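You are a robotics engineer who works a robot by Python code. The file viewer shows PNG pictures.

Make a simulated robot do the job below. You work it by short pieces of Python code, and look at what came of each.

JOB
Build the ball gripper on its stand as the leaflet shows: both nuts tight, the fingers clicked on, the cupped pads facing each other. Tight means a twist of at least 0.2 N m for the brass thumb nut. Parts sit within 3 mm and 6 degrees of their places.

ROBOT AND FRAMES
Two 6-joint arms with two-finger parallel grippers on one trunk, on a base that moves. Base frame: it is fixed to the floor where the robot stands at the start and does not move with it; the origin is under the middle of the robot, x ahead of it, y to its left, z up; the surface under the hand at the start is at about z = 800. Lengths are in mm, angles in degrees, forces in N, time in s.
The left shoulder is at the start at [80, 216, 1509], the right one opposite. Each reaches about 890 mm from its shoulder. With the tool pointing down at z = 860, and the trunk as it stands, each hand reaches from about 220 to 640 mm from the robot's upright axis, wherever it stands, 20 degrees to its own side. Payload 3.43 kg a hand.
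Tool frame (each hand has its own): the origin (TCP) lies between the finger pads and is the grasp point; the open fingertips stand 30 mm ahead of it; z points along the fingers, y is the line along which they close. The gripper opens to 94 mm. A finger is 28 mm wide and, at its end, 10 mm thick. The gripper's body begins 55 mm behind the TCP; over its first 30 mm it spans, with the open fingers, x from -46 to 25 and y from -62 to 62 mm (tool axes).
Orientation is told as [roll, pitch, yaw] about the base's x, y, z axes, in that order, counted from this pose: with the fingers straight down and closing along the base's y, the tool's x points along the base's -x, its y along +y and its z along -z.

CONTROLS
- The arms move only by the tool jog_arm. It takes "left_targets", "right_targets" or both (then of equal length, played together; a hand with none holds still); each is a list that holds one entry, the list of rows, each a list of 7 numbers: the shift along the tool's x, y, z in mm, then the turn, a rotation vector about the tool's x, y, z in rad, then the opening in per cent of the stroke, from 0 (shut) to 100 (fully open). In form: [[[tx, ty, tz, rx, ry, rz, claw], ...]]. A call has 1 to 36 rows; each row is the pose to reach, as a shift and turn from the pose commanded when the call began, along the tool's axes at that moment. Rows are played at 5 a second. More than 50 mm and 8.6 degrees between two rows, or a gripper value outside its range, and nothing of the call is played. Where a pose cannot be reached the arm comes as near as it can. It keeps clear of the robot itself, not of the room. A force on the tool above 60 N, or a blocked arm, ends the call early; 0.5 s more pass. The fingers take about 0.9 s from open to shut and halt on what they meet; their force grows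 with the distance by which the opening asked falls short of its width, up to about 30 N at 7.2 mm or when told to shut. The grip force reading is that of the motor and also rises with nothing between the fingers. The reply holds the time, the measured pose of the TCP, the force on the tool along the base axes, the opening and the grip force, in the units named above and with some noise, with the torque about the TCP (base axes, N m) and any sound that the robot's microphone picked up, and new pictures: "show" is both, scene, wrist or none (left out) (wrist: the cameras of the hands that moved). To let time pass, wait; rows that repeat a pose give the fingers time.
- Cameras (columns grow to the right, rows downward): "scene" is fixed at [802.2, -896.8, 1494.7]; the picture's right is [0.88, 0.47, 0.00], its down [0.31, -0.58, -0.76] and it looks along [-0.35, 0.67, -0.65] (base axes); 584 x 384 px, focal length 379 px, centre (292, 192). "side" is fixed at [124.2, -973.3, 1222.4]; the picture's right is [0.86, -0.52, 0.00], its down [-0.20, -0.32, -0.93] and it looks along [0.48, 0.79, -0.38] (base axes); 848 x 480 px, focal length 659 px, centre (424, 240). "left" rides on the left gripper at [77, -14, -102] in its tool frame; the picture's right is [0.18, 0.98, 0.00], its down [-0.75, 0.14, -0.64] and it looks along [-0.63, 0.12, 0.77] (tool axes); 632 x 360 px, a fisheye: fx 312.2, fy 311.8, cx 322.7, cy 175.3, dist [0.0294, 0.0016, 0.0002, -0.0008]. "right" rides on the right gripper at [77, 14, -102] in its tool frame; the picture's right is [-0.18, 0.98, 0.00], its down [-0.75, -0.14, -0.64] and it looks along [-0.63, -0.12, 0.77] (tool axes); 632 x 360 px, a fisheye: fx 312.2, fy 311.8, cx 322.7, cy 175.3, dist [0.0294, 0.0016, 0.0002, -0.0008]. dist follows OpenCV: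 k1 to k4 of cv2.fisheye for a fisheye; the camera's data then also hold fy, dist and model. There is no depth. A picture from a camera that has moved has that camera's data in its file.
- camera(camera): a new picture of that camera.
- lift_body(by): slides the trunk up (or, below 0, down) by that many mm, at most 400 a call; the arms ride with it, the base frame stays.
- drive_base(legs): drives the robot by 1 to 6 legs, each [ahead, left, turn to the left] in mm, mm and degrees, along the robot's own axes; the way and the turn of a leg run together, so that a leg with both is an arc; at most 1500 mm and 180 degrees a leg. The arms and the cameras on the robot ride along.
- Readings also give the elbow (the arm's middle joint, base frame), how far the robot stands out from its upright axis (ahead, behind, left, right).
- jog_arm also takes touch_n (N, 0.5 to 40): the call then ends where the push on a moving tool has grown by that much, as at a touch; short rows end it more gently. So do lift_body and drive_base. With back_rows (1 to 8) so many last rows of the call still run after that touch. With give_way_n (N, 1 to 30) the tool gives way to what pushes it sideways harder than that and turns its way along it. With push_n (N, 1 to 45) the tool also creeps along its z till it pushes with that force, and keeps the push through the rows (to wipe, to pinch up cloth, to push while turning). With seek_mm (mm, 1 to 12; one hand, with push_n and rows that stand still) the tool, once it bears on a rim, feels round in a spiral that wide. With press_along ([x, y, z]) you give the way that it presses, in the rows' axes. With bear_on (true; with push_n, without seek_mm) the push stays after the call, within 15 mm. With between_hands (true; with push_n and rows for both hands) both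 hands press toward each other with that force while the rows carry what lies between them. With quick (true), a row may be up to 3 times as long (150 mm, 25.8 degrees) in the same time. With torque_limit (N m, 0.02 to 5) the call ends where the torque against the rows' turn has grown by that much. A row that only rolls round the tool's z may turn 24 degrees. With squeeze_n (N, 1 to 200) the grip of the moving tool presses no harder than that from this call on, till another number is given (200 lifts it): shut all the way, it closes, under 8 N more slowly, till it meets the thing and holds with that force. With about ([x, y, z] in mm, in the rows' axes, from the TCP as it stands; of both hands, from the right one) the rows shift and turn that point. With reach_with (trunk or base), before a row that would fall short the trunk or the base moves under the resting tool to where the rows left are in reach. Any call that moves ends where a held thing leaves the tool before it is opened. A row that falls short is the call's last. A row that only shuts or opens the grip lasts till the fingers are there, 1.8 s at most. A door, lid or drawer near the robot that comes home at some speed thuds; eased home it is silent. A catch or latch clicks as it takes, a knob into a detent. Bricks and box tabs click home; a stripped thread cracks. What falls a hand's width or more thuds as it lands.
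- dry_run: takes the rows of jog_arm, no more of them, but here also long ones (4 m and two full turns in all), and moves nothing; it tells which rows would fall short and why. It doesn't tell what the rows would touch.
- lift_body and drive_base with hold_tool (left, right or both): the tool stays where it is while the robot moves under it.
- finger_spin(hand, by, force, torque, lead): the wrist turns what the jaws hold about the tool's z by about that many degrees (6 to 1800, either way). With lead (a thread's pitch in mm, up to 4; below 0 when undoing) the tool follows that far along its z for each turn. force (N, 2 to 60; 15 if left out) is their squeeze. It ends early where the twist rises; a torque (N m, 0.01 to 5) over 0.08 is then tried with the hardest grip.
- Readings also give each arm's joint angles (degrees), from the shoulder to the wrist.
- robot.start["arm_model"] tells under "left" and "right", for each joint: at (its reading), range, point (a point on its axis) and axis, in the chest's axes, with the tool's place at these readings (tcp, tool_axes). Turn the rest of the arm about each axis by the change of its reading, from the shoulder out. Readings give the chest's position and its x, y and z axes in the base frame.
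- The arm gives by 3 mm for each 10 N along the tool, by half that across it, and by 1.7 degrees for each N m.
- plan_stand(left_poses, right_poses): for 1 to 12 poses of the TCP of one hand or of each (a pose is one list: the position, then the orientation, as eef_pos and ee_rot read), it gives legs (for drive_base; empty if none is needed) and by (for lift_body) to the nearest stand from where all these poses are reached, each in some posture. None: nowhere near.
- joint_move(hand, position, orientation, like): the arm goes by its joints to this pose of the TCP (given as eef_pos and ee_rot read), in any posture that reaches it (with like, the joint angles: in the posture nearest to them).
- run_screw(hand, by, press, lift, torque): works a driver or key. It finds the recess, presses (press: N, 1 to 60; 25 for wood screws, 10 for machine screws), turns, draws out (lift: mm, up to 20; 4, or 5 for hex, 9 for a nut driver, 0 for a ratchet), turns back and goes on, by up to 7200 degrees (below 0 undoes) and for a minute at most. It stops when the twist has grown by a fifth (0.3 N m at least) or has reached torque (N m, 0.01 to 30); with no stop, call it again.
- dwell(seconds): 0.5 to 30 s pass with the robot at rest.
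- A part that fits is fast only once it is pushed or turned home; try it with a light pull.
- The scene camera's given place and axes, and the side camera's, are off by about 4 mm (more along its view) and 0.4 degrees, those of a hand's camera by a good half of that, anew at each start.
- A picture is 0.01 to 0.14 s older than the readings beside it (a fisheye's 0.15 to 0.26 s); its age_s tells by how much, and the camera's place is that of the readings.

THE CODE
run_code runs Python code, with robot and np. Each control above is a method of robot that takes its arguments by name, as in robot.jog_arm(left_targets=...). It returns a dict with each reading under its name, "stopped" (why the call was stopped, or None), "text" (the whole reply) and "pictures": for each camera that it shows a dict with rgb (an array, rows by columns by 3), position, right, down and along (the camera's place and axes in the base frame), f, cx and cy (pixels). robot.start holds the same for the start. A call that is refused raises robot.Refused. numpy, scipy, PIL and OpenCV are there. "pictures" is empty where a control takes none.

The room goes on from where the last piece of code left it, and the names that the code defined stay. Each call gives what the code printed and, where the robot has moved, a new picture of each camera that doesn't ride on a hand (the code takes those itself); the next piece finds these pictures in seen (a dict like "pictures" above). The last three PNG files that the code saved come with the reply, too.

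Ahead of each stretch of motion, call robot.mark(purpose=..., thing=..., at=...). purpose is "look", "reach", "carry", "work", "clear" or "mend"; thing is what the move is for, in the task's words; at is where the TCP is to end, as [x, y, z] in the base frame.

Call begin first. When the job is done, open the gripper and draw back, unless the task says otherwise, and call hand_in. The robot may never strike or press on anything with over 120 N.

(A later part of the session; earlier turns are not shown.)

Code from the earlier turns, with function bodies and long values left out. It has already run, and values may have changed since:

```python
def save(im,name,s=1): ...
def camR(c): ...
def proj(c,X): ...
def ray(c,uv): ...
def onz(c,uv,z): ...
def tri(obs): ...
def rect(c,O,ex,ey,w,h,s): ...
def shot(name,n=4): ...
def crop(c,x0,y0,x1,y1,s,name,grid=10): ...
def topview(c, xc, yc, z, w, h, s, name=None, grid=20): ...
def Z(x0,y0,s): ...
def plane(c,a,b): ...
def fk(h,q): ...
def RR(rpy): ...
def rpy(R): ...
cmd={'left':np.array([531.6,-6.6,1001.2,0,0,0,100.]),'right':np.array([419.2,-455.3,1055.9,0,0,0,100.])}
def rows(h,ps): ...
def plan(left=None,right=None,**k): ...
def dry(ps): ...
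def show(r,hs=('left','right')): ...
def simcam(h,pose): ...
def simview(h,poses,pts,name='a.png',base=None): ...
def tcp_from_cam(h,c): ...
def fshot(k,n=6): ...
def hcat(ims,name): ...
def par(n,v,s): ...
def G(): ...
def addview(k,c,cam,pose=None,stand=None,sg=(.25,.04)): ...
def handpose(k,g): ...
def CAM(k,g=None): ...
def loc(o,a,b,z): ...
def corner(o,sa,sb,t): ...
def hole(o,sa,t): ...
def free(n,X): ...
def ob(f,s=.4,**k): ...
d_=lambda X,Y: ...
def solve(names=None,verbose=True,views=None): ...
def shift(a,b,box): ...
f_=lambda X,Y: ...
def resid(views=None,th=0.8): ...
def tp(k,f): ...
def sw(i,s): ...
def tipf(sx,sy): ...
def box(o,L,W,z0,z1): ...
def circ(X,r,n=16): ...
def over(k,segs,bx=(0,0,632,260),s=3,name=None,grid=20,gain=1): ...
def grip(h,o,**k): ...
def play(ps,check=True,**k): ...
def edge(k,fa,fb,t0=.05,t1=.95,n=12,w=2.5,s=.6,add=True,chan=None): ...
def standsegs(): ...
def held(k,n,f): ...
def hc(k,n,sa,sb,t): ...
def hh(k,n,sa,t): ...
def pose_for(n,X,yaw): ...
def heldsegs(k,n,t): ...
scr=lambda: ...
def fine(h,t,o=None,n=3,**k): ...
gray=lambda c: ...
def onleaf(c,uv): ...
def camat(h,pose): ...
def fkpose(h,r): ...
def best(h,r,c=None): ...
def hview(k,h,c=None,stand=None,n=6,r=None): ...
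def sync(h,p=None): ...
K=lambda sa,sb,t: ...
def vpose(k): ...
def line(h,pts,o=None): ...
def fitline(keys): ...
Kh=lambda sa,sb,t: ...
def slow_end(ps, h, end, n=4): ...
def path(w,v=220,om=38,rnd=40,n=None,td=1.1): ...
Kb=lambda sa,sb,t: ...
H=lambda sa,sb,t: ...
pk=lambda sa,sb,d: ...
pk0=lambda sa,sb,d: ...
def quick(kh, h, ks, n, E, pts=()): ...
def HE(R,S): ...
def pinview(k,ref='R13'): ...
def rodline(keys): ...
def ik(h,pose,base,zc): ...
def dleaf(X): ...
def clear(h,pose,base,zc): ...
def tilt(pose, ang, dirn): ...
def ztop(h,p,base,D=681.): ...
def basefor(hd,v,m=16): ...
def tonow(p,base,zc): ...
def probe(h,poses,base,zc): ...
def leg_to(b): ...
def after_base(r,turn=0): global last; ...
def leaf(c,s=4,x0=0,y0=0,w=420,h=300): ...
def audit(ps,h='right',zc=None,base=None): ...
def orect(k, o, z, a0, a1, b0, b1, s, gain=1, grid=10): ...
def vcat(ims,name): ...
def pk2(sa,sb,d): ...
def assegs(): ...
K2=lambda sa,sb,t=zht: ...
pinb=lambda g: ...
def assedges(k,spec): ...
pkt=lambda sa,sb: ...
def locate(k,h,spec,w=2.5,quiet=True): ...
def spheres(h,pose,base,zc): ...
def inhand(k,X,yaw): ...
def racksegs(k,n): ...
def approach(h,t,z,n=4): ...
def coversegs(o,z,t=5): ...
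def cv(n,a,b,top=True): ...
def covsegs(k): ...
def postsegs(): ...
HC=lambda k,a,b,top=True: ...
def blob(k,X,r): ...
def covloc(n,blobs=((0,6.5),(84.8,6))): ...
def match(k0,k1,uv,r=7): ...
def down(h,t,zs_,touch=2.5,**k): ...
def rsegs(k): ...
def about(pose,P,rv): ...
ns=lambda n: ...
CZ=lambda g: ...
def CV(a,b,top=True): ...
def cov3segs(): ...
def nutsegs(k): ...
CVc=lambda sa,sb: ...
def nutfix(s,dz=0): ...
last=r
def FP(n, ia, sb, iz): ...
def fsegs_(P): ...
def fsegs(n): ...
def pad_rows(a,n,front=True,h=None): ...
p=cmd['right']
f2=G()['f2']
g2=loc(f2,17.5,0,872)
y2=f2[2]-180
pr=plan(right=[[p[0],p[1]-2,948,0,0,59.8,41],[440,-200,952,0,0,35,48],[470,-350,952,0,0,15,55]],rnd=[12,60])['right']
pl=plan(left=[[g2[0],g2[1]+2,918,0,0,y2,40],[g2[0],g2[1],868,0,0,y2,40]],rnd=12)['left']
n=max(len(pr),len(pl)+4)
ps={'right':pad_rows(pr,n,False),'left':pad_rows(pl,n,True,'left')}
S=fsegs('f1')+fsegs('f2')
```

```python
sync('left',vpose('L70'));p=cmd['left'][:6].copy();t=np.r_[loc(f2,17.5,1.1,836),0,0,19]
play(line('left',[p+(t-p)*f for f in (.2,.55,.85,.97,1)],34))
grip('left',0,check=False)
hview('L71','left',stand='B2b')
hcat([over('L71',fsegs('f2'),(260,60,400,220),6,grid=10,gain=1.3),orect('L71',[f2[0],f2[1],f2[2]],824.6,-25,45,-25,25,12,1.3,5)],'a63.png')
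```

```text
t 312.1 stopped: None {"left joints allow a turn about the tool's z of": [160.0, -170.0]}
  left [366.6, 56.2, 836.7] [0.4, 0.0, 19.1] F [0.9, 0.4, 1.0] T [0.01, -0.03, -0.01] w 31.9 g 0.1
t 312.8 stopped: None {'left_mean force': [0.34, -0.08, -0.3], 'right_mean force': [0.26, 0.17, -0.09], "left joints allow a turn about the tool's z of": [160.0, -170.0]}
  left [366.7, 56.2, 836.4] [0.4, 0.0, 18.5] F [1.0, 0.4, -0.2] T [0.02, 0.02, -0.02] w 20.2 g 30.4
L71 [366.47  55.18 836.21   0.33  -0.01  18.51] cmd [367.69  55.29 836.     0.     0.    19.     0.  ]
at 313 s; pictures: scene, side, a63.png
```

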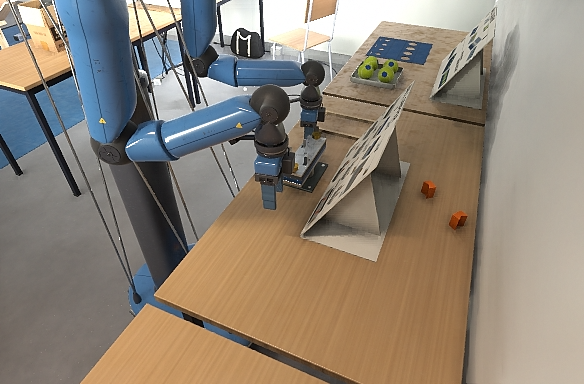

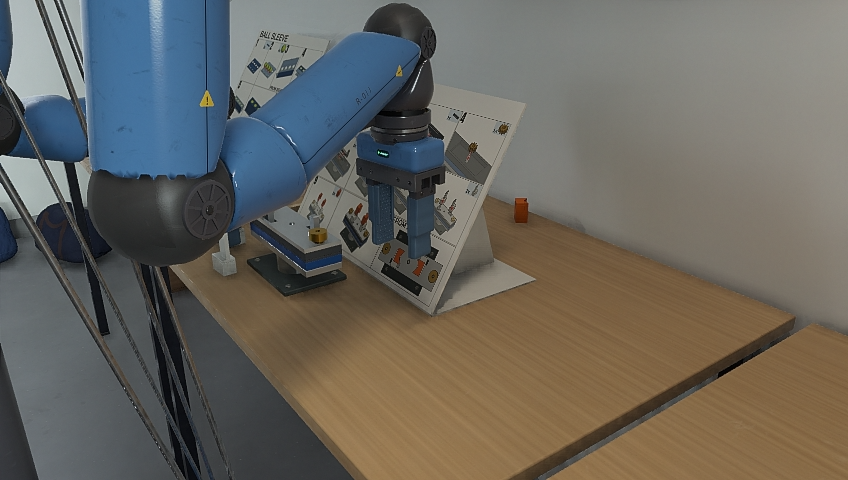

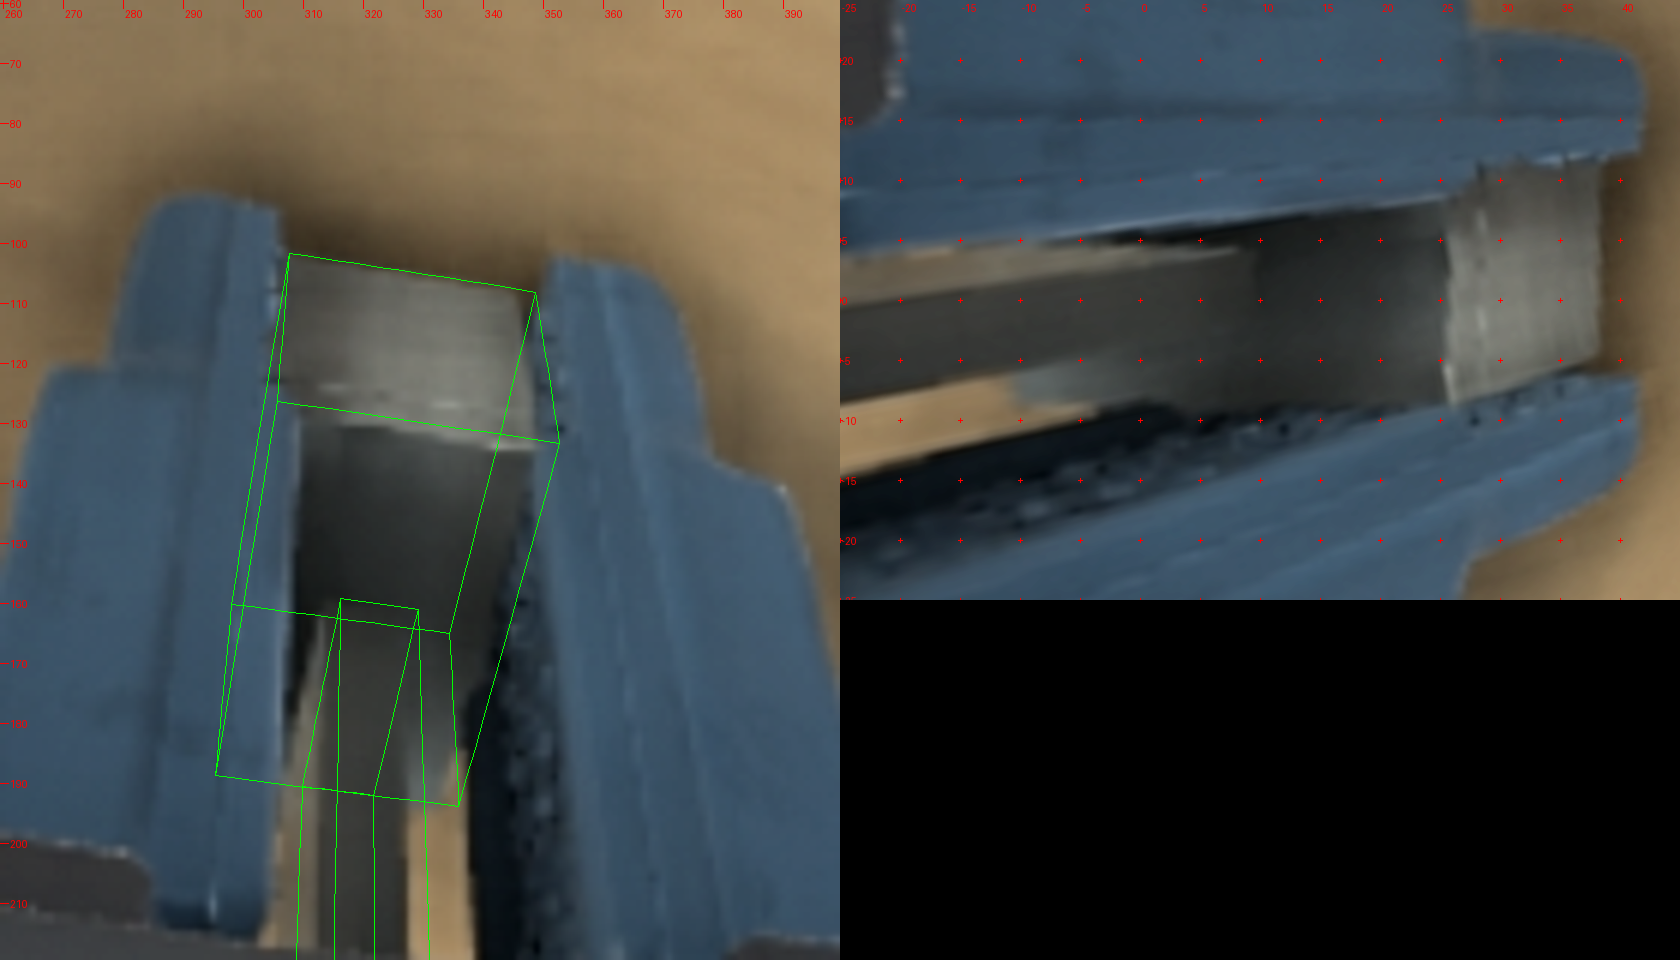

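```python
o=inhand('L71',loc(f2,17.3,1.45,801),f2[2]-.8);print(o)
par('fH',o,[.3,.2,.5,.3,.3,.3])
h=G()['hous2'];par('post1',[*loc(h,41.2,16.9,0)[:2],94.7],[.6,.6,.3]);par('post2',[*loc(h,-39.0,-17.5,0)[:2],94.7],[.6,.6,.3]);par('zp',[897],[.7])
TF=pose_for('fH',[*G()['post1'][:2],897],184.7);print(TF)
sync('left',vpose('L71'));p=cmd['left']
ps=plan(left=[[p[0],p[1],905,0,0,18,0],[385,10,945,0,0,12,0],[TF[0],TF[1]+3,950,*TF[3:],0],[TF[0],TF[1],941,*TF[3:],0]],rnd=[30,25,7],v=170)
ps['left']=np.vstack([ps['left'],ps['left'][-1:]])
print(ps['left'].round(0))
robot.mark(purpose='carry',thing='first white finger',at=[float(TF[0]),float(TF[1]),913.])
play(ps)
hview('L72','left',stand='B2b');addview('Sd72',fshot('side'),'side');addview('Sc72',fshot('scene'),'scene')
def PP(n,sa,sb,top=1): return lambda g:loc(g[n],sa*6,sb*5,g['zp'][0]-1.5 if top else CZ(g)+g['tc'][0])
def postsegs():
    g=G();S=[]
    for n in ('post1','post2'): S+=box(g[n],6,5,876.4,g['zp'][0]-1.5)
    return S
def FH(k,ia,sb,iz):
    def f(g):
        d=g['fd'];return [[-d[0],d[1],-d[4],d[4]][ia]-17.4,sb*(d[2] if ia<2 else d[5]),[0,d[3],d[6]][iz]]
    return held(k,'fH',f)
def fhsegs(k):
    g=G();return fsegs_(lambda *a:FH(k,*a)(g))
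over('L72',cov3segs()+postsegs()+fhsegs('L72')+nutfix(1),(190,40,450,200),5,'a64.png',gain=1.3)
hcat([over(k,postsegs(),(355,10,425,85),8,grid=10) for k in ('R65','R67','R68')],'a65.png')
```

```text
[  1.85  -0.63 -34.67   0.33  -0.01 179.97]
[404.44 -58.12 931.68   0.33  -0.01   4.73]
[[366.  55. 838.   0.  -0.  19.   0.]
 [366.  55. 854.   0.  -0.  18.   0.]
 [366.  54. 884.   0.  -0.  18.   0.]
 [371.  43. 913.   0.  -0.  17.   0.]
 [380.  22. 934.   0.  -0.  14.   0.]
 [390.  -6. 946.   0.  -0.  10.   0.]
 [398. -33. 948.   0.  -0.   7.   0.]
 [403. -51. 949.   0.  -0.   5.   0.]
 [404. -57. 944.   0.  -0.   5.   0.]
 [404. -58. 941.   0.  -0.   5.   0.]
 [404. -58. 941.   0.  -0.   5.   0.]
 [404. -58. 941.   0.  -0.   5.   0.]]
t 315.3 stopped: None {"left joints allow a turn about the tool's z of": [170.0, -160.0]}
  left [405.4, -56.3, 941.6] [0.2, 0.0, 4.7] F [0.8, -0.8, -0.3] T [0.04, -0.03, 0.0] w 20.2 g 29.6
L72 [405.62 -57.09 942.74   0.18   0.01   4.69] cmd [404.44 -58.12 941.     0.33  -0.01   4.73   0.  ]
at 315 s; pictures: scene, side, a64.png, a65.png
```

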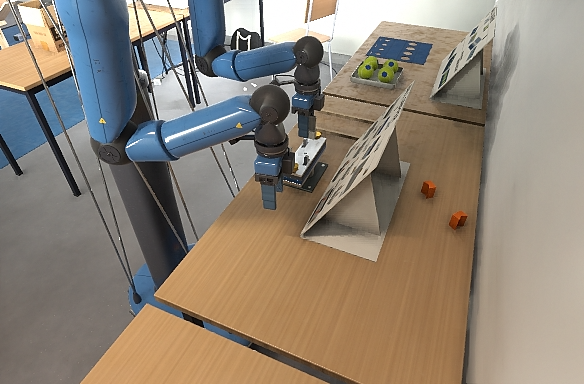

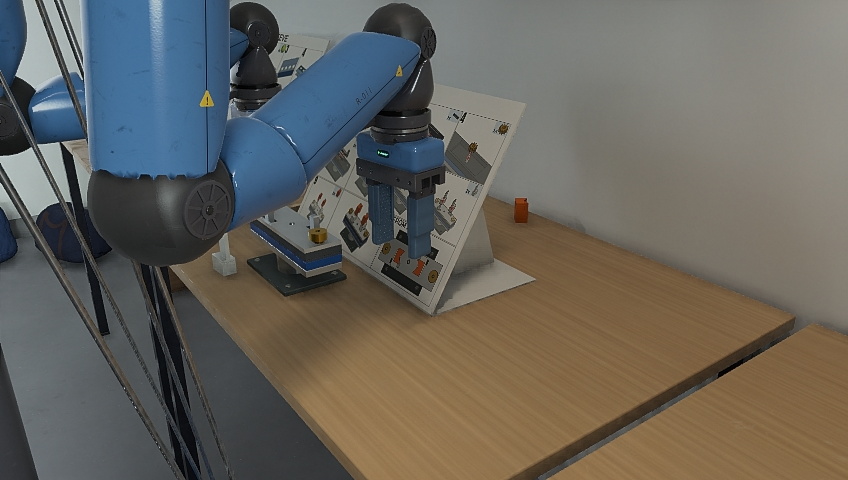

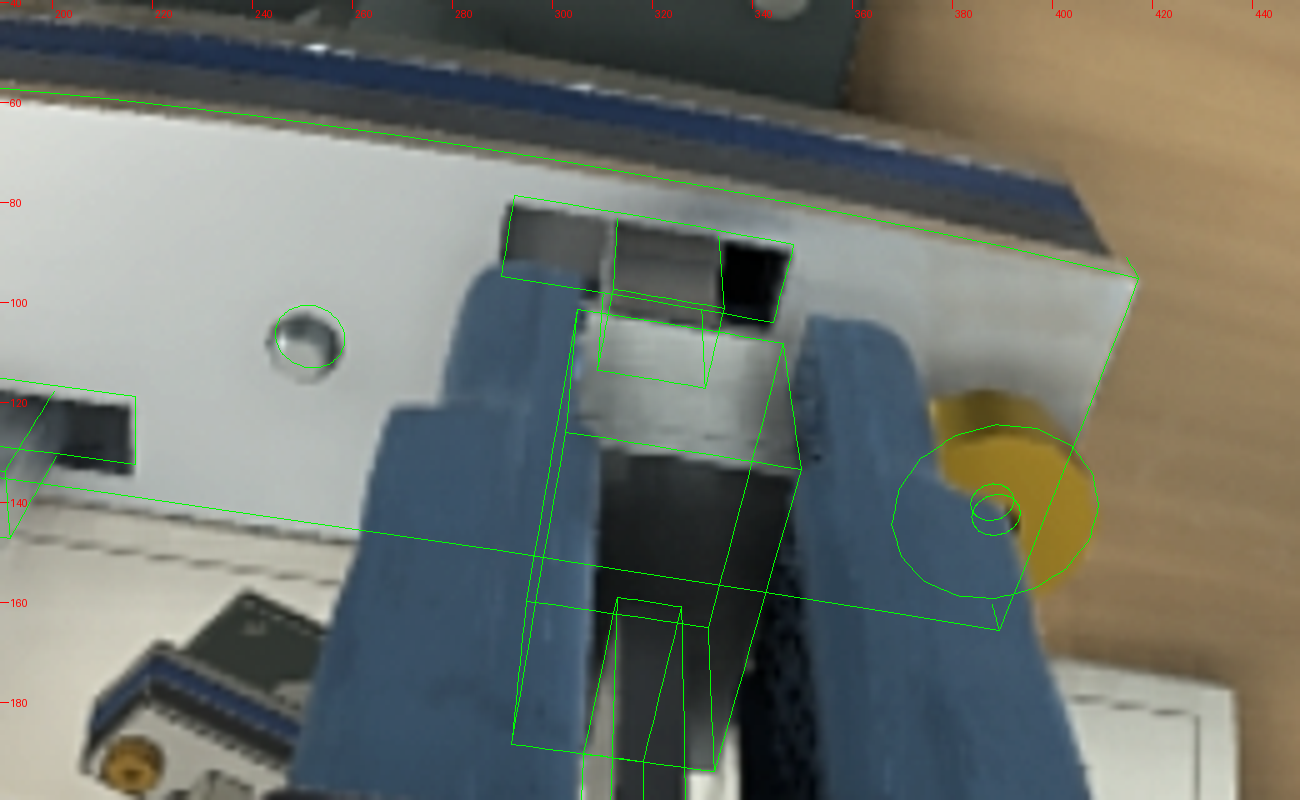

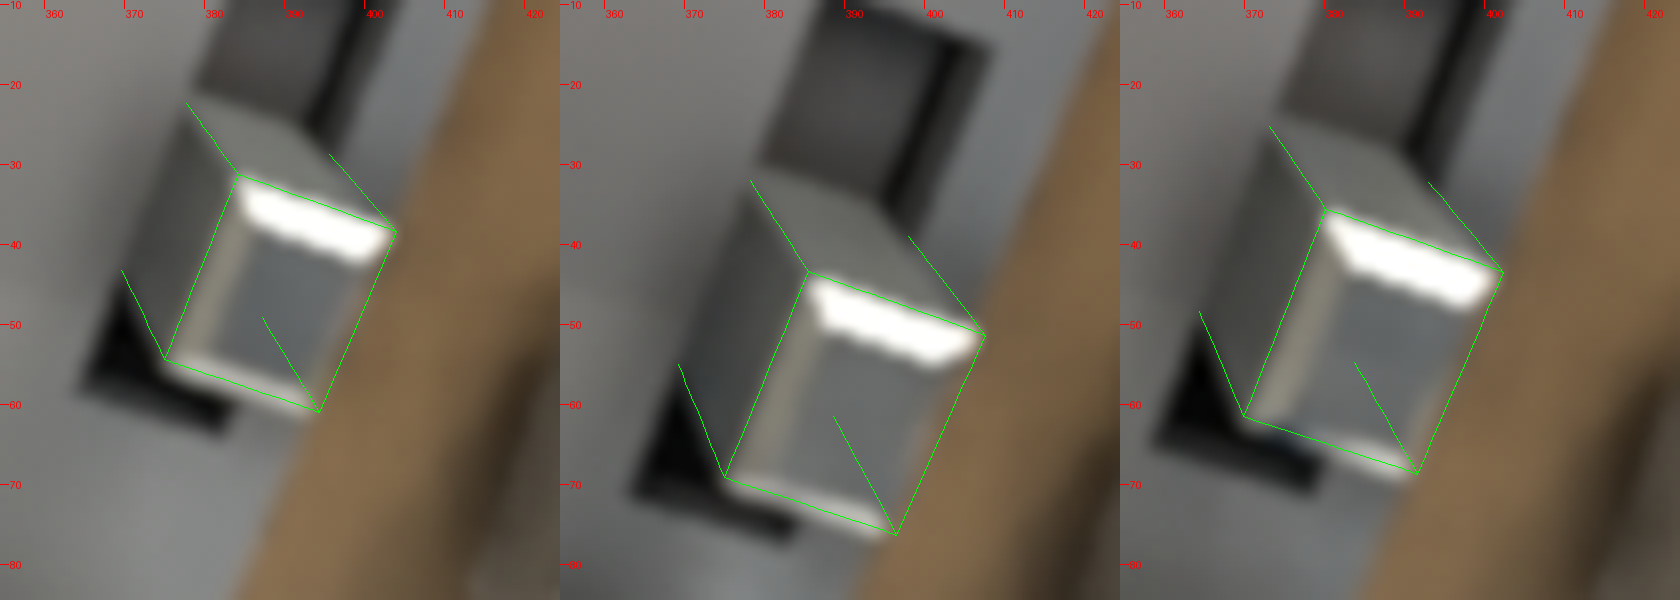

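```python
o=G()['fH'].copy();o[1]=-.35;par('fH',o,[.3,.2,.5,.3,.3,.3]);TF=pose_for('fH',[*G()['post1'][:2],897],184.7);TF[3]=.2
SP5=[(CVc,(-1,1),(1,1),.3,.95,14),(CVc,(-1,-1),(1,-1),.4,.55,5),(CV,(55.4,12.1),(55.4,22.7),.2,.8,4),(CV,(22.3,12.1),(22.3,22.7),.5,.9,3),(CV,(22.3,22.7),(55.4,22.7),.8,.95,3),(CV,(22.3,12.1),(55.4,12.1),.85,.95,3),(CVc,(1,1),(1,-1),.05,.35,5),(CV,(-22.3,-12.1),(-22.3,-22.7),.2,.8,3)]
locate('L73','left',SP5,w=3,quiet=False)
p=cmd['left'][:6].copy();e=TF.copy();e[2]=934.5
play(line('left',[p+(e-p)*f for f in (.5,.85,1,1,1)]))
locate('L74','left',SP5,w=3);print(TF)
over('L74',cov3segs()+postsegs()+fhsegs('L74'),(230,60,430,160),7,'a66.png',gain=1.3)
```

```text
L73 [405.62 -57.09 942.74   0.18   0.01   4.69] cmd [404.44 -58.12 941.     0.33  -0.01   4.73   0.  ]
L73 edge [ 0.6  0.7  0.4  0.4  0.3  0.4  0.2 -0.1  0.1  0.  -0.4 -0.4 -0.5 -0.3] 14
L73 edge [0.3 0.6 0.4 0.1 0.2] 5
L73 edge [ 0.1  0.1  0.2 -0.1] 4
L73 edge [-0.8 -1.1 -0.7] 3
L73 edge [-0.1  0.  -0.1] 3
L73 edge: few
L73 edge [-0.3 -0.2 -0.2 -0.3 -0.7] 5
L73 edge [ 0.2  0.1 -0.4] 3
vL73 [-0.73  0.19 -0.83  0.01  0.02 -0.03] +- [0.14 0.12 0.24 0.04 0.04 0.04]
{'L73': 0.4}
  located [404.86 -57.12 941.37   0.19   0.02   4.82]
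t 316.4 stopped: None {'left_mean force': [-0.17, -0.05, -0.41], 'right_mean force': [0.05, -0.28, 0.07], "left joints allow a turn about the tool's z of": [170.0, -160.0]}
  left [404.9, -57.5, 934.1] [0.2, 0.0, 4.7] F [0.4, 0.4, -0.1] T [-0.01, -0.01, 0.01] w 20.2 g 30.0
L74 [404.91 -58.   934.38   0.21   0.05   4.68] cmd [404.46 -58.4  934.5    0.2   -0.01   4.73   0.  ]
vL74 [-0.28 -0.11 -0.47  0.    0.   -0.02] +- [0.14 0.14 0.25 0.04 0.04 0.04]
{'L74': 0.39}
  located [404.59 -58.34 933.37   0.21   0.05   4.83]
[404.46 -58.4  931.68   0.2   -0.01   4.73]
at 316 s; pictures: scene, side, a66.png
```

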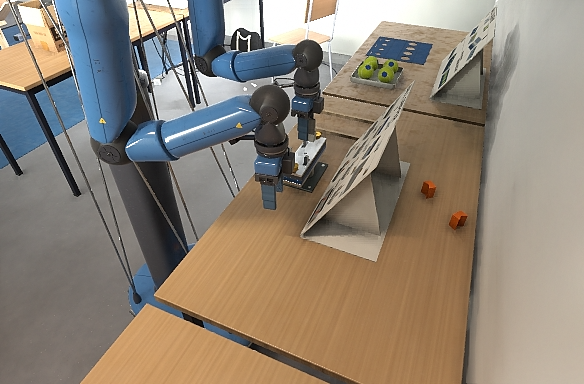

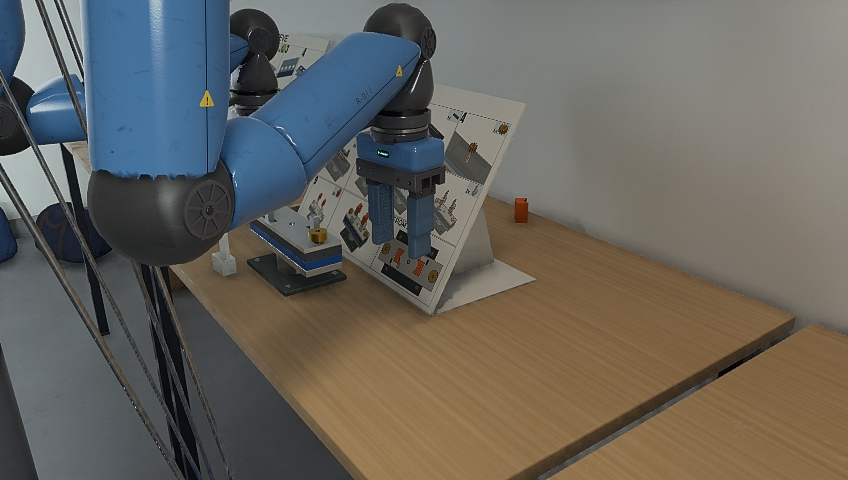

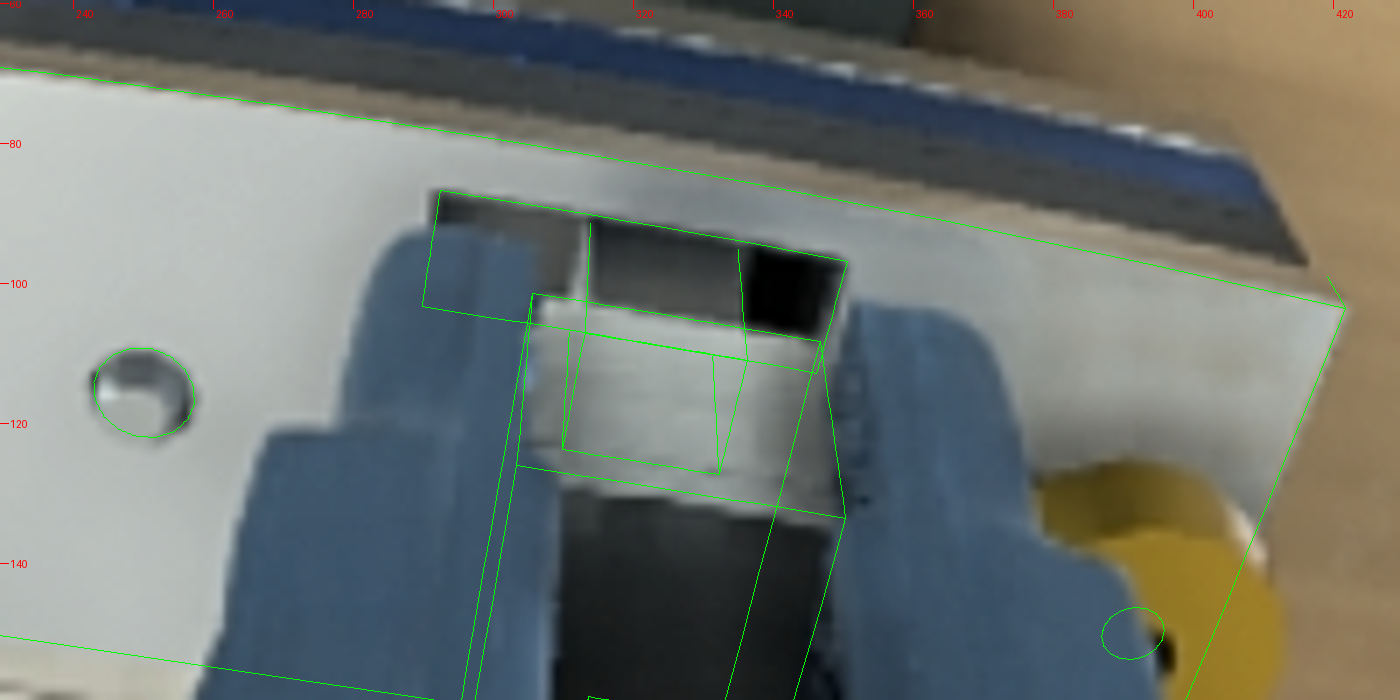

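```python
tt=TF.copy();tt[1]+=.15
down('left',tt,(932,930.5,929,927,924.5,922,919.5,917,915,913,911.5),touch=6)
locate('L75','left',SP5[:2]+SP5[6:],w=3)
over('L75',cov3segs()+postsegs()+fhsegs('L75'),(230,60,430,160),6,'a67.png',gain=1.3)
```

```text
t 319.5 stopped: stopped in row 11 (left hand): the force on the tool changed by as much as was asked; the commanded pose now lies on the row's line, as far along as the tool got {"left joints allow a turn about the tool's z of": [170.0, -160.0], 'heard': 'snap', 'stopped in row 11 (left hand)': "the force on the tool changed by as much as was asked; the commanded pose now lies on the row's line, as far along as the tool got"}
  left [404.0, -57.4, 914.4] [0.3, -0.2, 4.7] F [-0.3, -0.6, 0.9] T [0.02, -0.01, 0.01] w 20.2 g 29.5
L75 [404.41 -57.83 914.89   0.29  -0.15   4.67] cmd [404.  -57.4 914.4   0.3  -0.2   4.7   0. ]
vL75 [-0.57  0.23 -0.54  0.01  0.01 -0.02] +- [0.14 0.14 0.22 0.04 0.04 0.04]
{'L75': 0.34}
  located [403.81 -57.83 913.81   0.3   -0.15   4.81]
at 319 s; pictures: scene, side, a67.png
```

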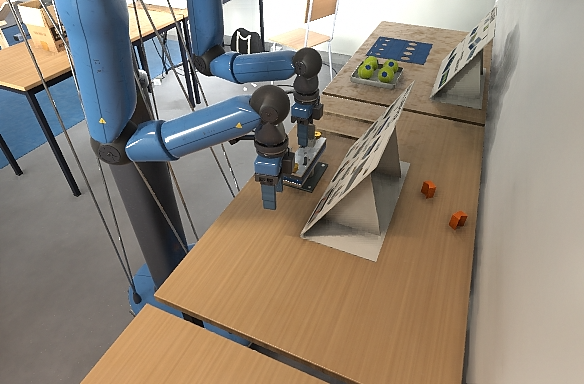

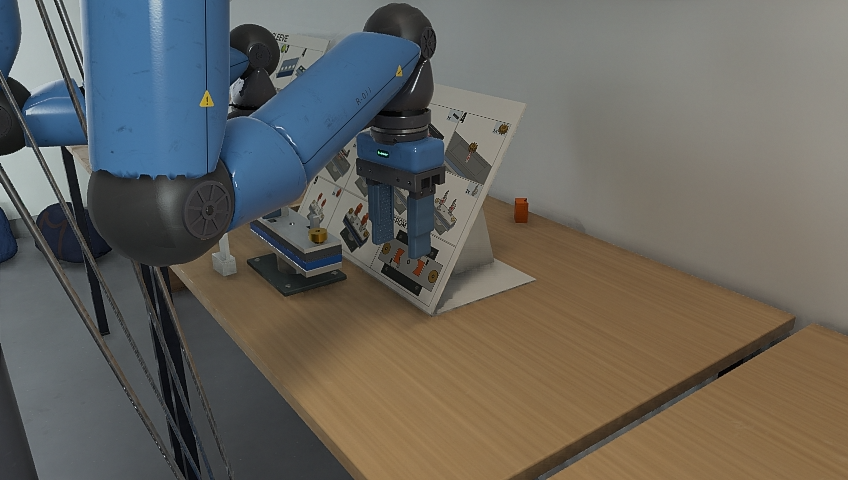

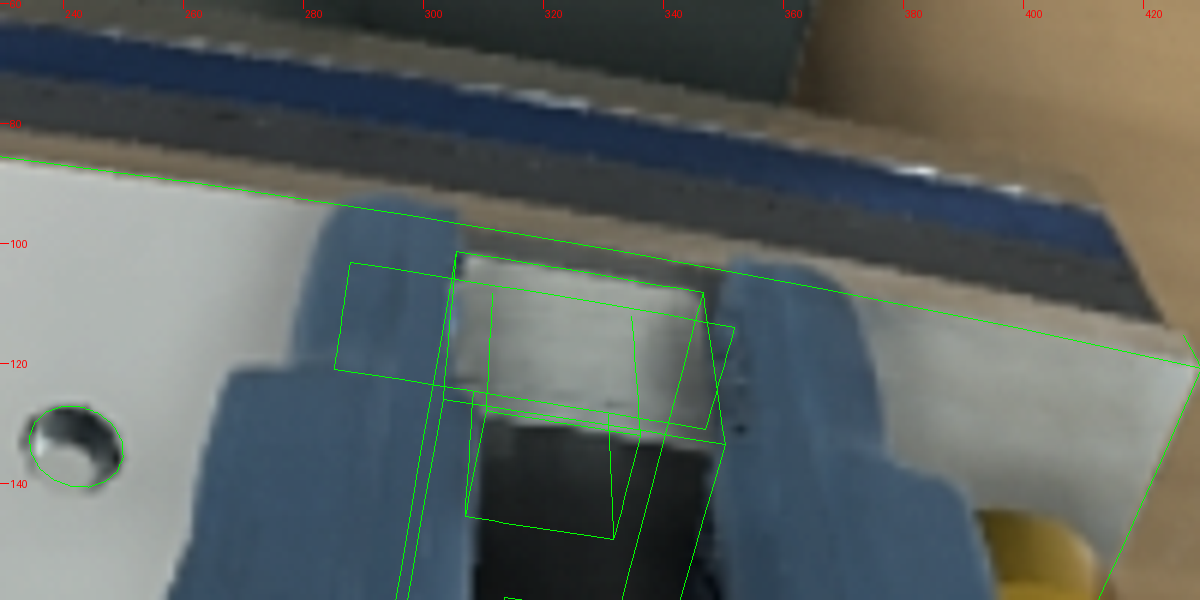

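```python
robot.mark(purpose='work',thing='first white finger',at=[403.8,-57.8,913.5])
p0=cmd['left'][:6].copy();dz=lambda d:p0+np.array([0,0,d,0,0,0])
play(line('left',[dz(-2),dz(-3.5),dz(-3.5),dz(-3.5)]),check=False);print(best('left',last))
play(line('left',[dz(-1),dz(1.4),dz(1.4),dz(1.4),dz(1.4)]),check=False);print(best('left',last))
```

```text
t 320.3 stopped: None {'left_mean force': [-0.78, 0.63, 8.61], 'right_mean force': [0.14, 0.07, 0.13], "left joints allow a turn about the tool's z of": [170.0, -160.0]}
  left [403.9, -57.4, 914.3] [0.3, -0.2, 4.7] F [-0.8, 1.0, 8.3] T [0.01, 0.04, -0.01] w 20.2 g 30.3
[404.21 -56.74 913.57   0.29  -0.19   4.71]
t 321.4 stopped: None {'left_mean force': [0.21, 0.46, -3.56], 'right_mean force': [0.47, -0.36, -0.16], "left joints allow a turn about the tool's z of": [170.0, -160.0]}
  left [404.3, -57.6, 914.6] [0.5, -0.1, 4.7] F [-0.3, -0.3, -3.2] T [0.06, 0.02, -0.03] w 20.2 g 30.0
[404.38 -57.53 915.45   0.37  -0.1    4.69]
at 321 s; pictures: scene, side
```

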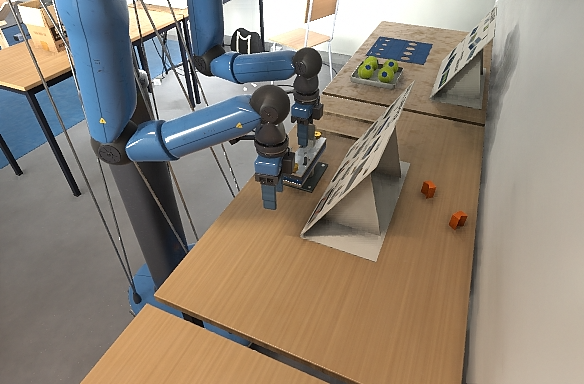

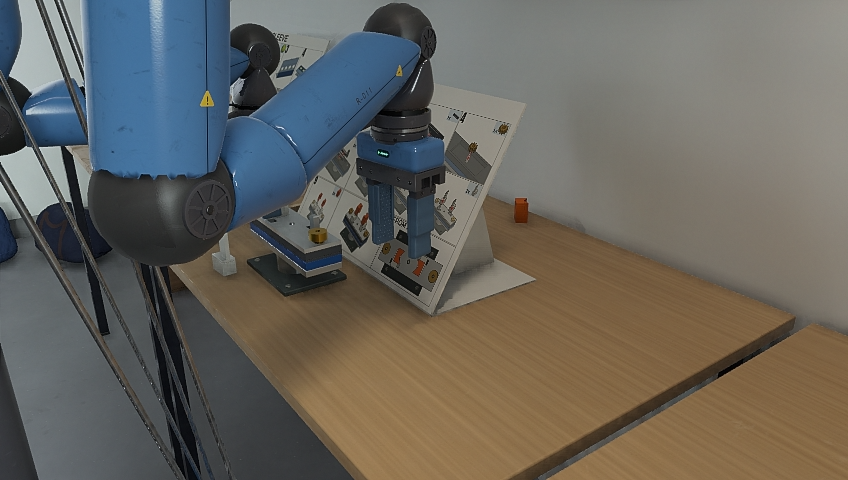

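```python
robot.mark(purpose='clear',thing='first white finger',at=[370.,-60.,920.])
q=np.r_[p0,0];q2=np.r_[p0,33]
play({'left':np.array([q,q2,q2])},check=False)
sync('left');p=cmd['left'];f1=G()['f1'];g1=loc(f1,17.5,0,868)
ps=plan(left=[[370,-60,918,0,0,6,34],[g1[0],g1[1],912,0,0,f1[2]-3,38],[g1[0],g1[1],866,0,0,f1[2],38]],rnd=[8,7])
ps['left']=np.vstack([ps['left'],ps['left'][-1:]])
print(ps['left'].round(0));audit(ps,'left')
# width of the gripper's rail, from the hand camera
c=CAM('R70');pz,Rz=handpose('R70',G())
S=[(pz+Rz@np.array([24,y,-55]),pz+Rz@np.array([24,y,-73])) for y in (-49,49,-55,55)]+[(pz+Rz@np.array([24,-49,-55]),pz+Rz@np.array([24,49,-55]))]
over('R70',S,(60,160,600,330),2,'a68.png')
```

```text
t 322.5 stopped: None {'left_mean force': [-0.16, 0.08, -0.03], 'right_mean force': [-0.2, -0.02, -0.07], "left joints allow a turn about the tool's z of": [170.0, -160.0]}
  left [404.0, -57.5, 916.3] [0.3, -0.2, 4.7] F [-0.2, 0.3, -0.5] T [0.01, 0.0, 0.03] w 31.1 g 0.0
[[401. -58. 916.   0.  -0.   5.  33.]
 [380. -59. 917.   0.  -0.   6.  34.]
 [369. -58. 918.   0.  -0.  12.  34.]
 [365. -56. 917.   0.  -0.  19.  35.]
 [362. -53. 917.   0.   0.  26.  35.]
 [359. -51. 916.   0.   0.  33.  35.]
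 [357. -49. 916.   0.   0.  41.  36.]
 [354. -46. 915.   0.   0.  48.  36.]
 [351. -44. 915.   0.   0.  55.  36.]
 [348. -42. 914.   0.   0.  62.  36.]
 [346. -39. 914.   0.   0.  70.  37.]
 [343. -37. 913.   0.   0.  77.  37.]
 [340. -35. 913.   0.   0.  84.  37.]
 [337. -32. 912.   0.   0.  91.  38.]
 [335. -30. 906.   0.   0.  98.  38.]
 [335. -30. 881.   0.   0.  99.  38.]
 [335. -30. 869.   0.   0. 100.  38.]
 [335. -30. 866.   0.   0. 100.  38.]
 [335. -30. 866.   0.   0. 100.  38.]
 [335. -30. 866.   0.   0. 100.  38.]]
20 [(125, 441, 117, -106), (143, 420, 120, -105), (151, 410, 122, -105), (152, 407, 122, -105), (152, 404, 122, -105), (152, 401, 123, -105), (152, 398, 123, -104), (152, 398, 123, -104), (152, 397, 123, -104), (152, 396, 124, -104), (153, 394, 124, -104), (154, 391, 124, -103), (155, 388, 124, -103), (157, 383, 124, -103), (156, 381, 124, -102), (145, 382, 119, -97), (140, 382, 117, -95), (139, 382, 117, -94), (139, 382, 117, -94), (139, 382, 117, -94)]
every row is in reach
at 323 s; pictures: scene, side, a68.png
```

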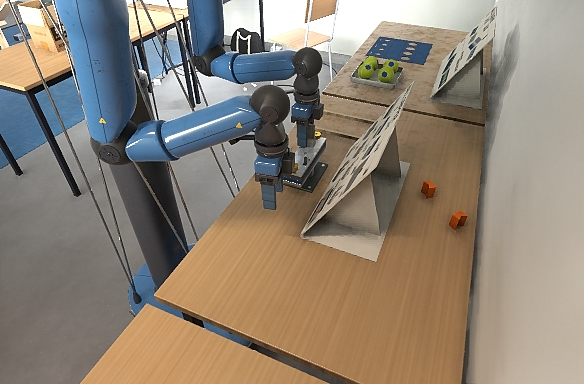

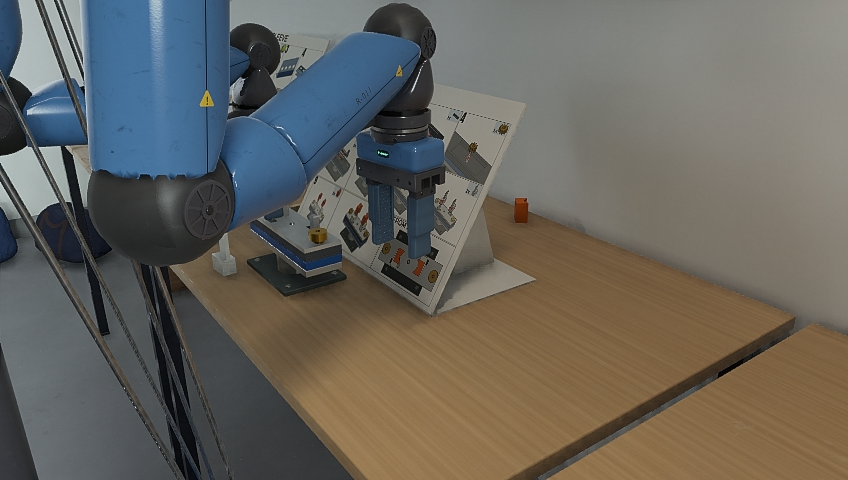

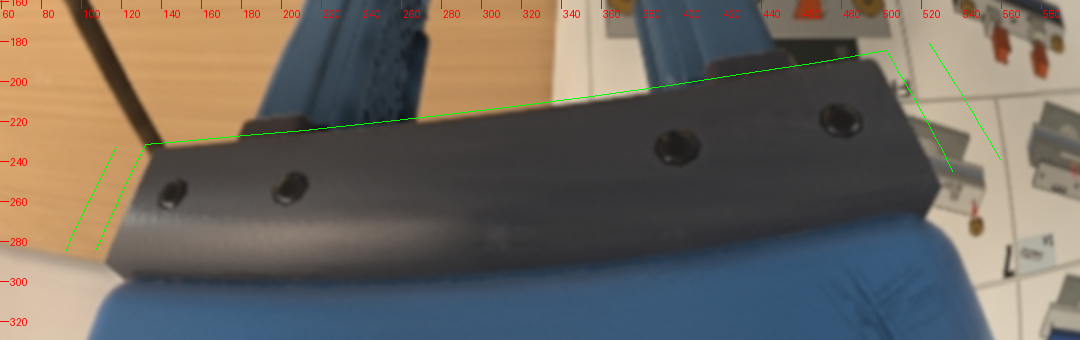

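```python
robot.mark(purpose='reach',thing='second white finger',at=[float(g1[0]),float(g1[1]),836.])
play(ps)
hview('L76','left',stand='B2b');addview('Sd76',fshot('side'),'side');addview('Sc76',fshot('scene'),'scene')
hcat([over('L76',fsegs('f1'),(80,30,400,230),3,grid=20),orect('L76',[f1[0],f1[1],f1[2]],824.6,-25,40,-25,25,12,1,5)],'a69.png')
```

```text
t 326.6 stopped: None {"left joints allow a turn about the tool's z of": [260.0, -70.0]}
  left [335.6, -29.5, 864.3] [0.1, 0.2, 100.1] F [0.1, 0.0, 0.1] T [0.02, 0.02, 0.02] w 34.1 g 0.1
L76 [334.35 -29.11 864.59   0.02   0.17 100.2 ] cmd [334.92 -30.18 866.     0.     0.   100.35  38.  ]
at 327 s; pictures: scene, side, a69.png
```

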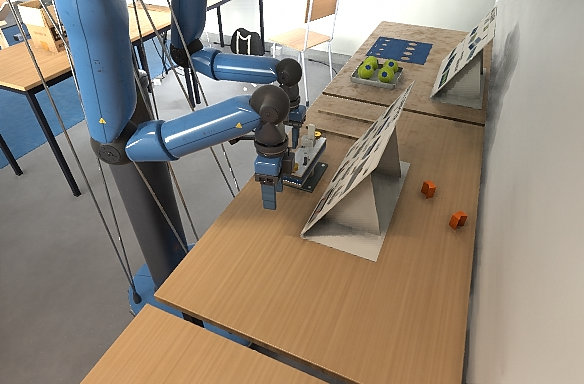

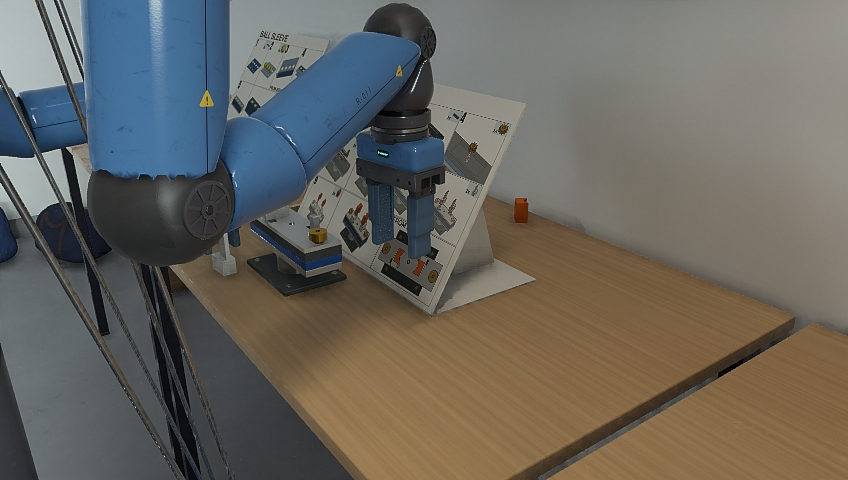

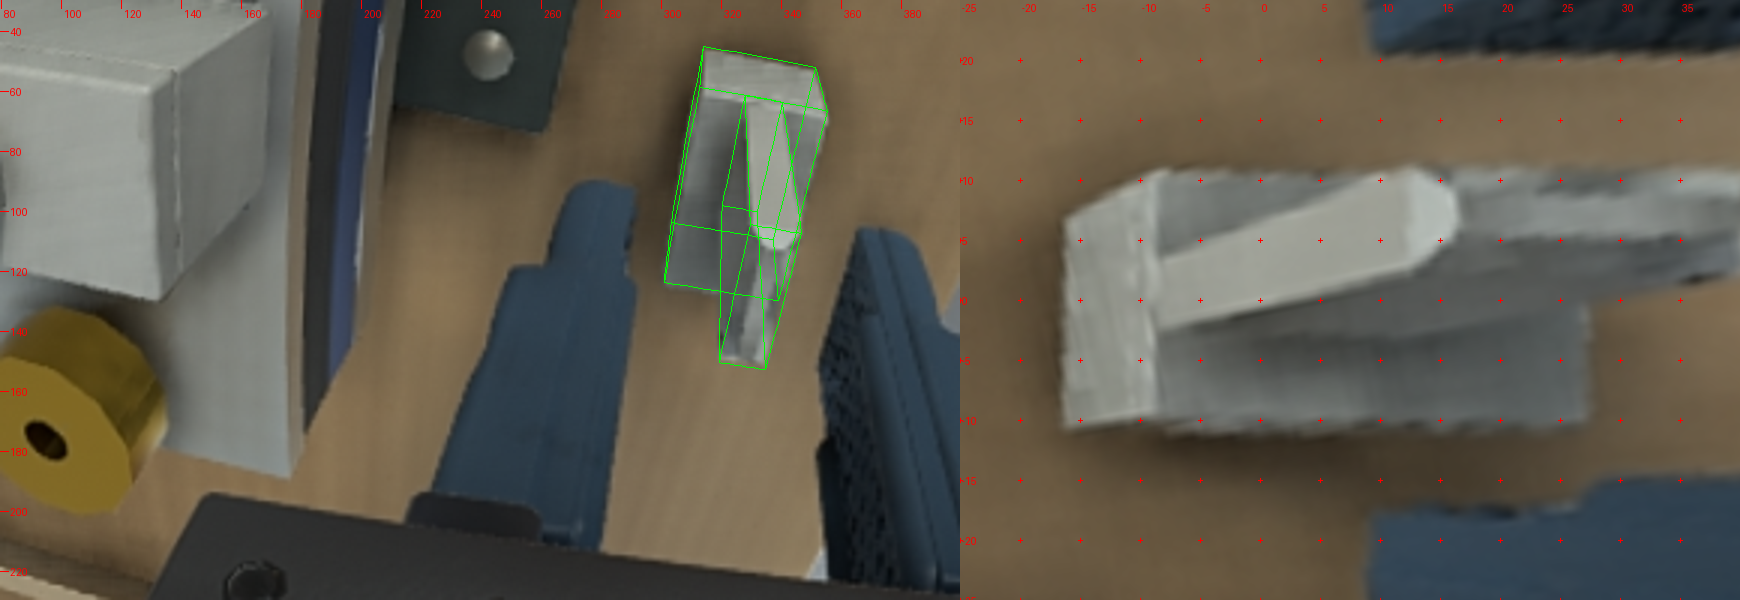

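```python
sync('left',vpose('L76'));p=cmd['left'][:6].copy();t=np.r_[loc(f1,17.3,0.2,836.5),0,0,100.2]
play(line('left',[p+(t-p)*f for f in (.2,.55,.85,.97,1)],34))
grip('left',0,check=False)
hview('L77','left',stand='B2b')
hcat([orect('L77',[f1[0],f1[1],f1[2]],801,-20,20,-20,20,16,1.2,5),orect('L77',[f1[0],f1[1],f1[2]],826,-25,40,-20,20,16,1.2,5)],'a70.png')
```

```text
t 327.9 stopped: None {"left joints allow a turn about the tool's z of": [260.0, -70.0]}
  left [335.4, -31.8, 835.7] [0.1, 0.2, 100.1] F [-0.5, -0.7, 0.3] T [0.01, 0.0, 0.02] w 31.1 g 0.0
t 328.6 stopped: None {'left_mean force': [0.11, -0.24, 0.17], 'right_mean force': [-0.2, -0.16, -0.17], "left joints allow a turn about the tool's z of": [260.0, -70.0]}
  left [335.5, -31.7, 835.5] [0.1, 0.2, 100.1] F [0.4, 0.6, 1.0] T [-0.01, 0.0, -0.01] w 20.0 g 29.6
L77 [335.39 -30.6  836.21  -0.05   0.2  100.18] cmd [334.76 -30.41 836.5    0.     0.   100.2    0.  ]
at 329 s; pictures: scene, side, a70.png
```

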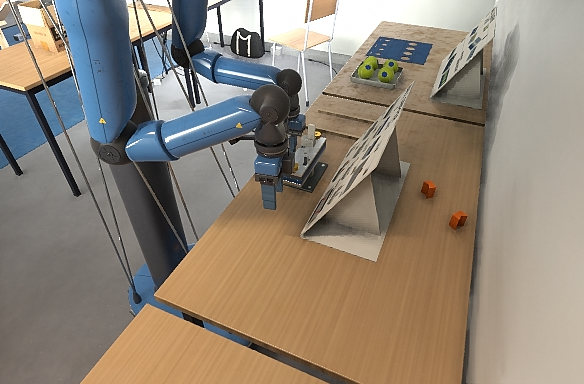

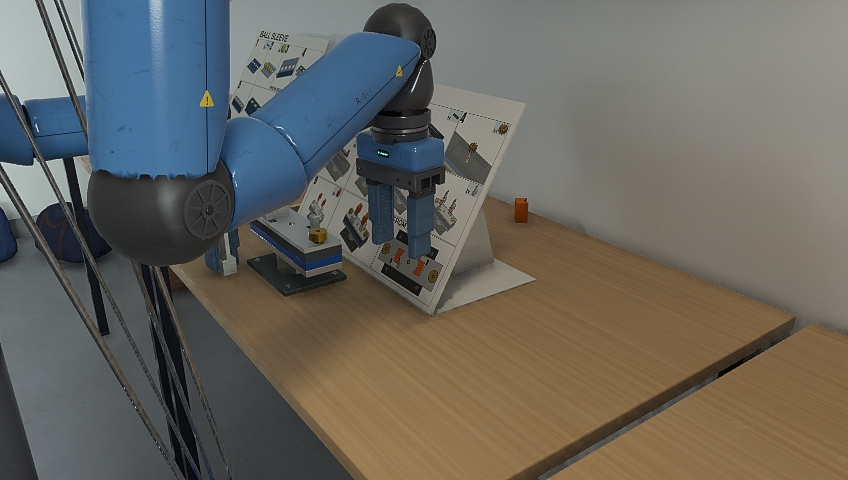

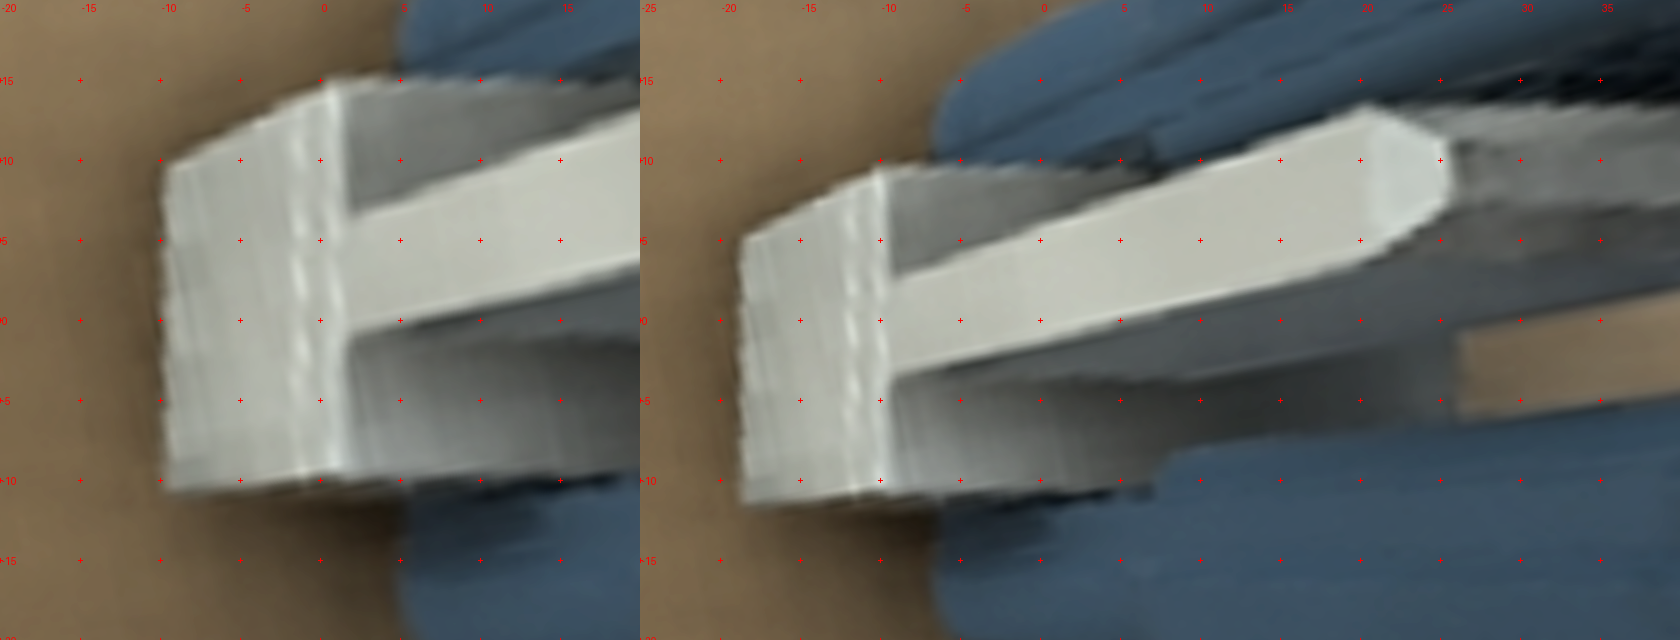

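```python
par('fd',[9.05,26.75,10.15,25,9.05,3,70],[.1]*7)
o=inhand('L77',loc(f1,16.7,-.6,801),f1[2]);print(o);par('fH',o,[.3,.2,.5,.3,.3,.3])
TF=pose_for('fH',[*G()['post2'][:2],897],4.7);print(TF)
sync('left',vpose('L77'));p=cmd['left']
ps=plan(left=[[p[0]-1,p[1]-3,880,0,0,99,0],[352,-95,930,0,0,66,0],[390,-130,948,0,0,38,0],[TF[0]-2,TF[1],950,*TF[3:5],TF[5]+1,0],[TF[0],TF[1],941,*TF[3:],0]],rnd=[15,25,20,5],v=170)
ps['left']=np.vstack([ps['left'],ps['left'][-1:]])
print(ps['left'].round(0));audit(ps,'left')
```

```text
[  0.22  -0.38 -34.68   0.05  -0.2    0.01]
[ 447.38 -134.92  931.68   -0.05    0.2     4.69]
[[ 335.  -31.  838.   -0.    0.  100.    0.]
 [ 335.  -32.  855.   -0.    0.  100.    0.]
 [ 336.  -39.  882.   -0.    0.   97.    0.]
 [ 339.  -52.  895.    0.    0.   89.    0.]
 [ 343.  -65.  906.    0.    0.   82.    0.]
 [ 347.  -78.  916.    0.    0.   75.    0.]
 [ 353.  -91.  926.    0.    0.   68.    0.]
 [ 360. -101.  933.    0.    0.   61.    0.]
 [ 369. -111.  938.    0.    0.   53.    0.]
 [ 379. -120.  943.   -0.    0.   46.    0.]
 [ 390. -126.  946.   -0.    0.   39.    0.]
 [ 401. -130.  948.   -0.    0.   32.    0.]
 [ 413. -132.  949.   -0.    0.   25.    0.]
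 [ 425. -133.  949.   -0.    0.   17.    0.]
 [ 436. -134.  950.   -0.    0.   11.    0.]
 [ 444. -135.  949.   -0.    0.    7.    0.]
 [ 447. -135.  944.   -0.    0.    5.    0.]
 [ 447. -135.  941.   -0.    0.    5.    0.]
 [ 447. -135.  941.   -0.    0.    5.    0.]
 [ 447. -135.  941.   -0.    0.    5.    0.]]
20 [(150, 382, 111, -89), (153, 381, 115, -92), (161, 381, 120, -97), (164, 384, 121, -100), (166, 389, 123, -102), (169, 392, 124, -104), (170, 397, 125, -106), (168, 403, 124, -108), (164, 410, 124, -109), (159, 417, 123, -110), (152, 424, 122, -111), (144, 436, 120, -112), (134, 449, 118, -112), (124, 461, 117, -112), (116, 471, 115, -112), (109, 478, 114, -112), (104, 480, 112, -111), (102, 481, 112, -111), (102, 481, 112, -111), (102, 481, 112, -111)]
every row is in reach
at 329 s; pictures: scene, side
```

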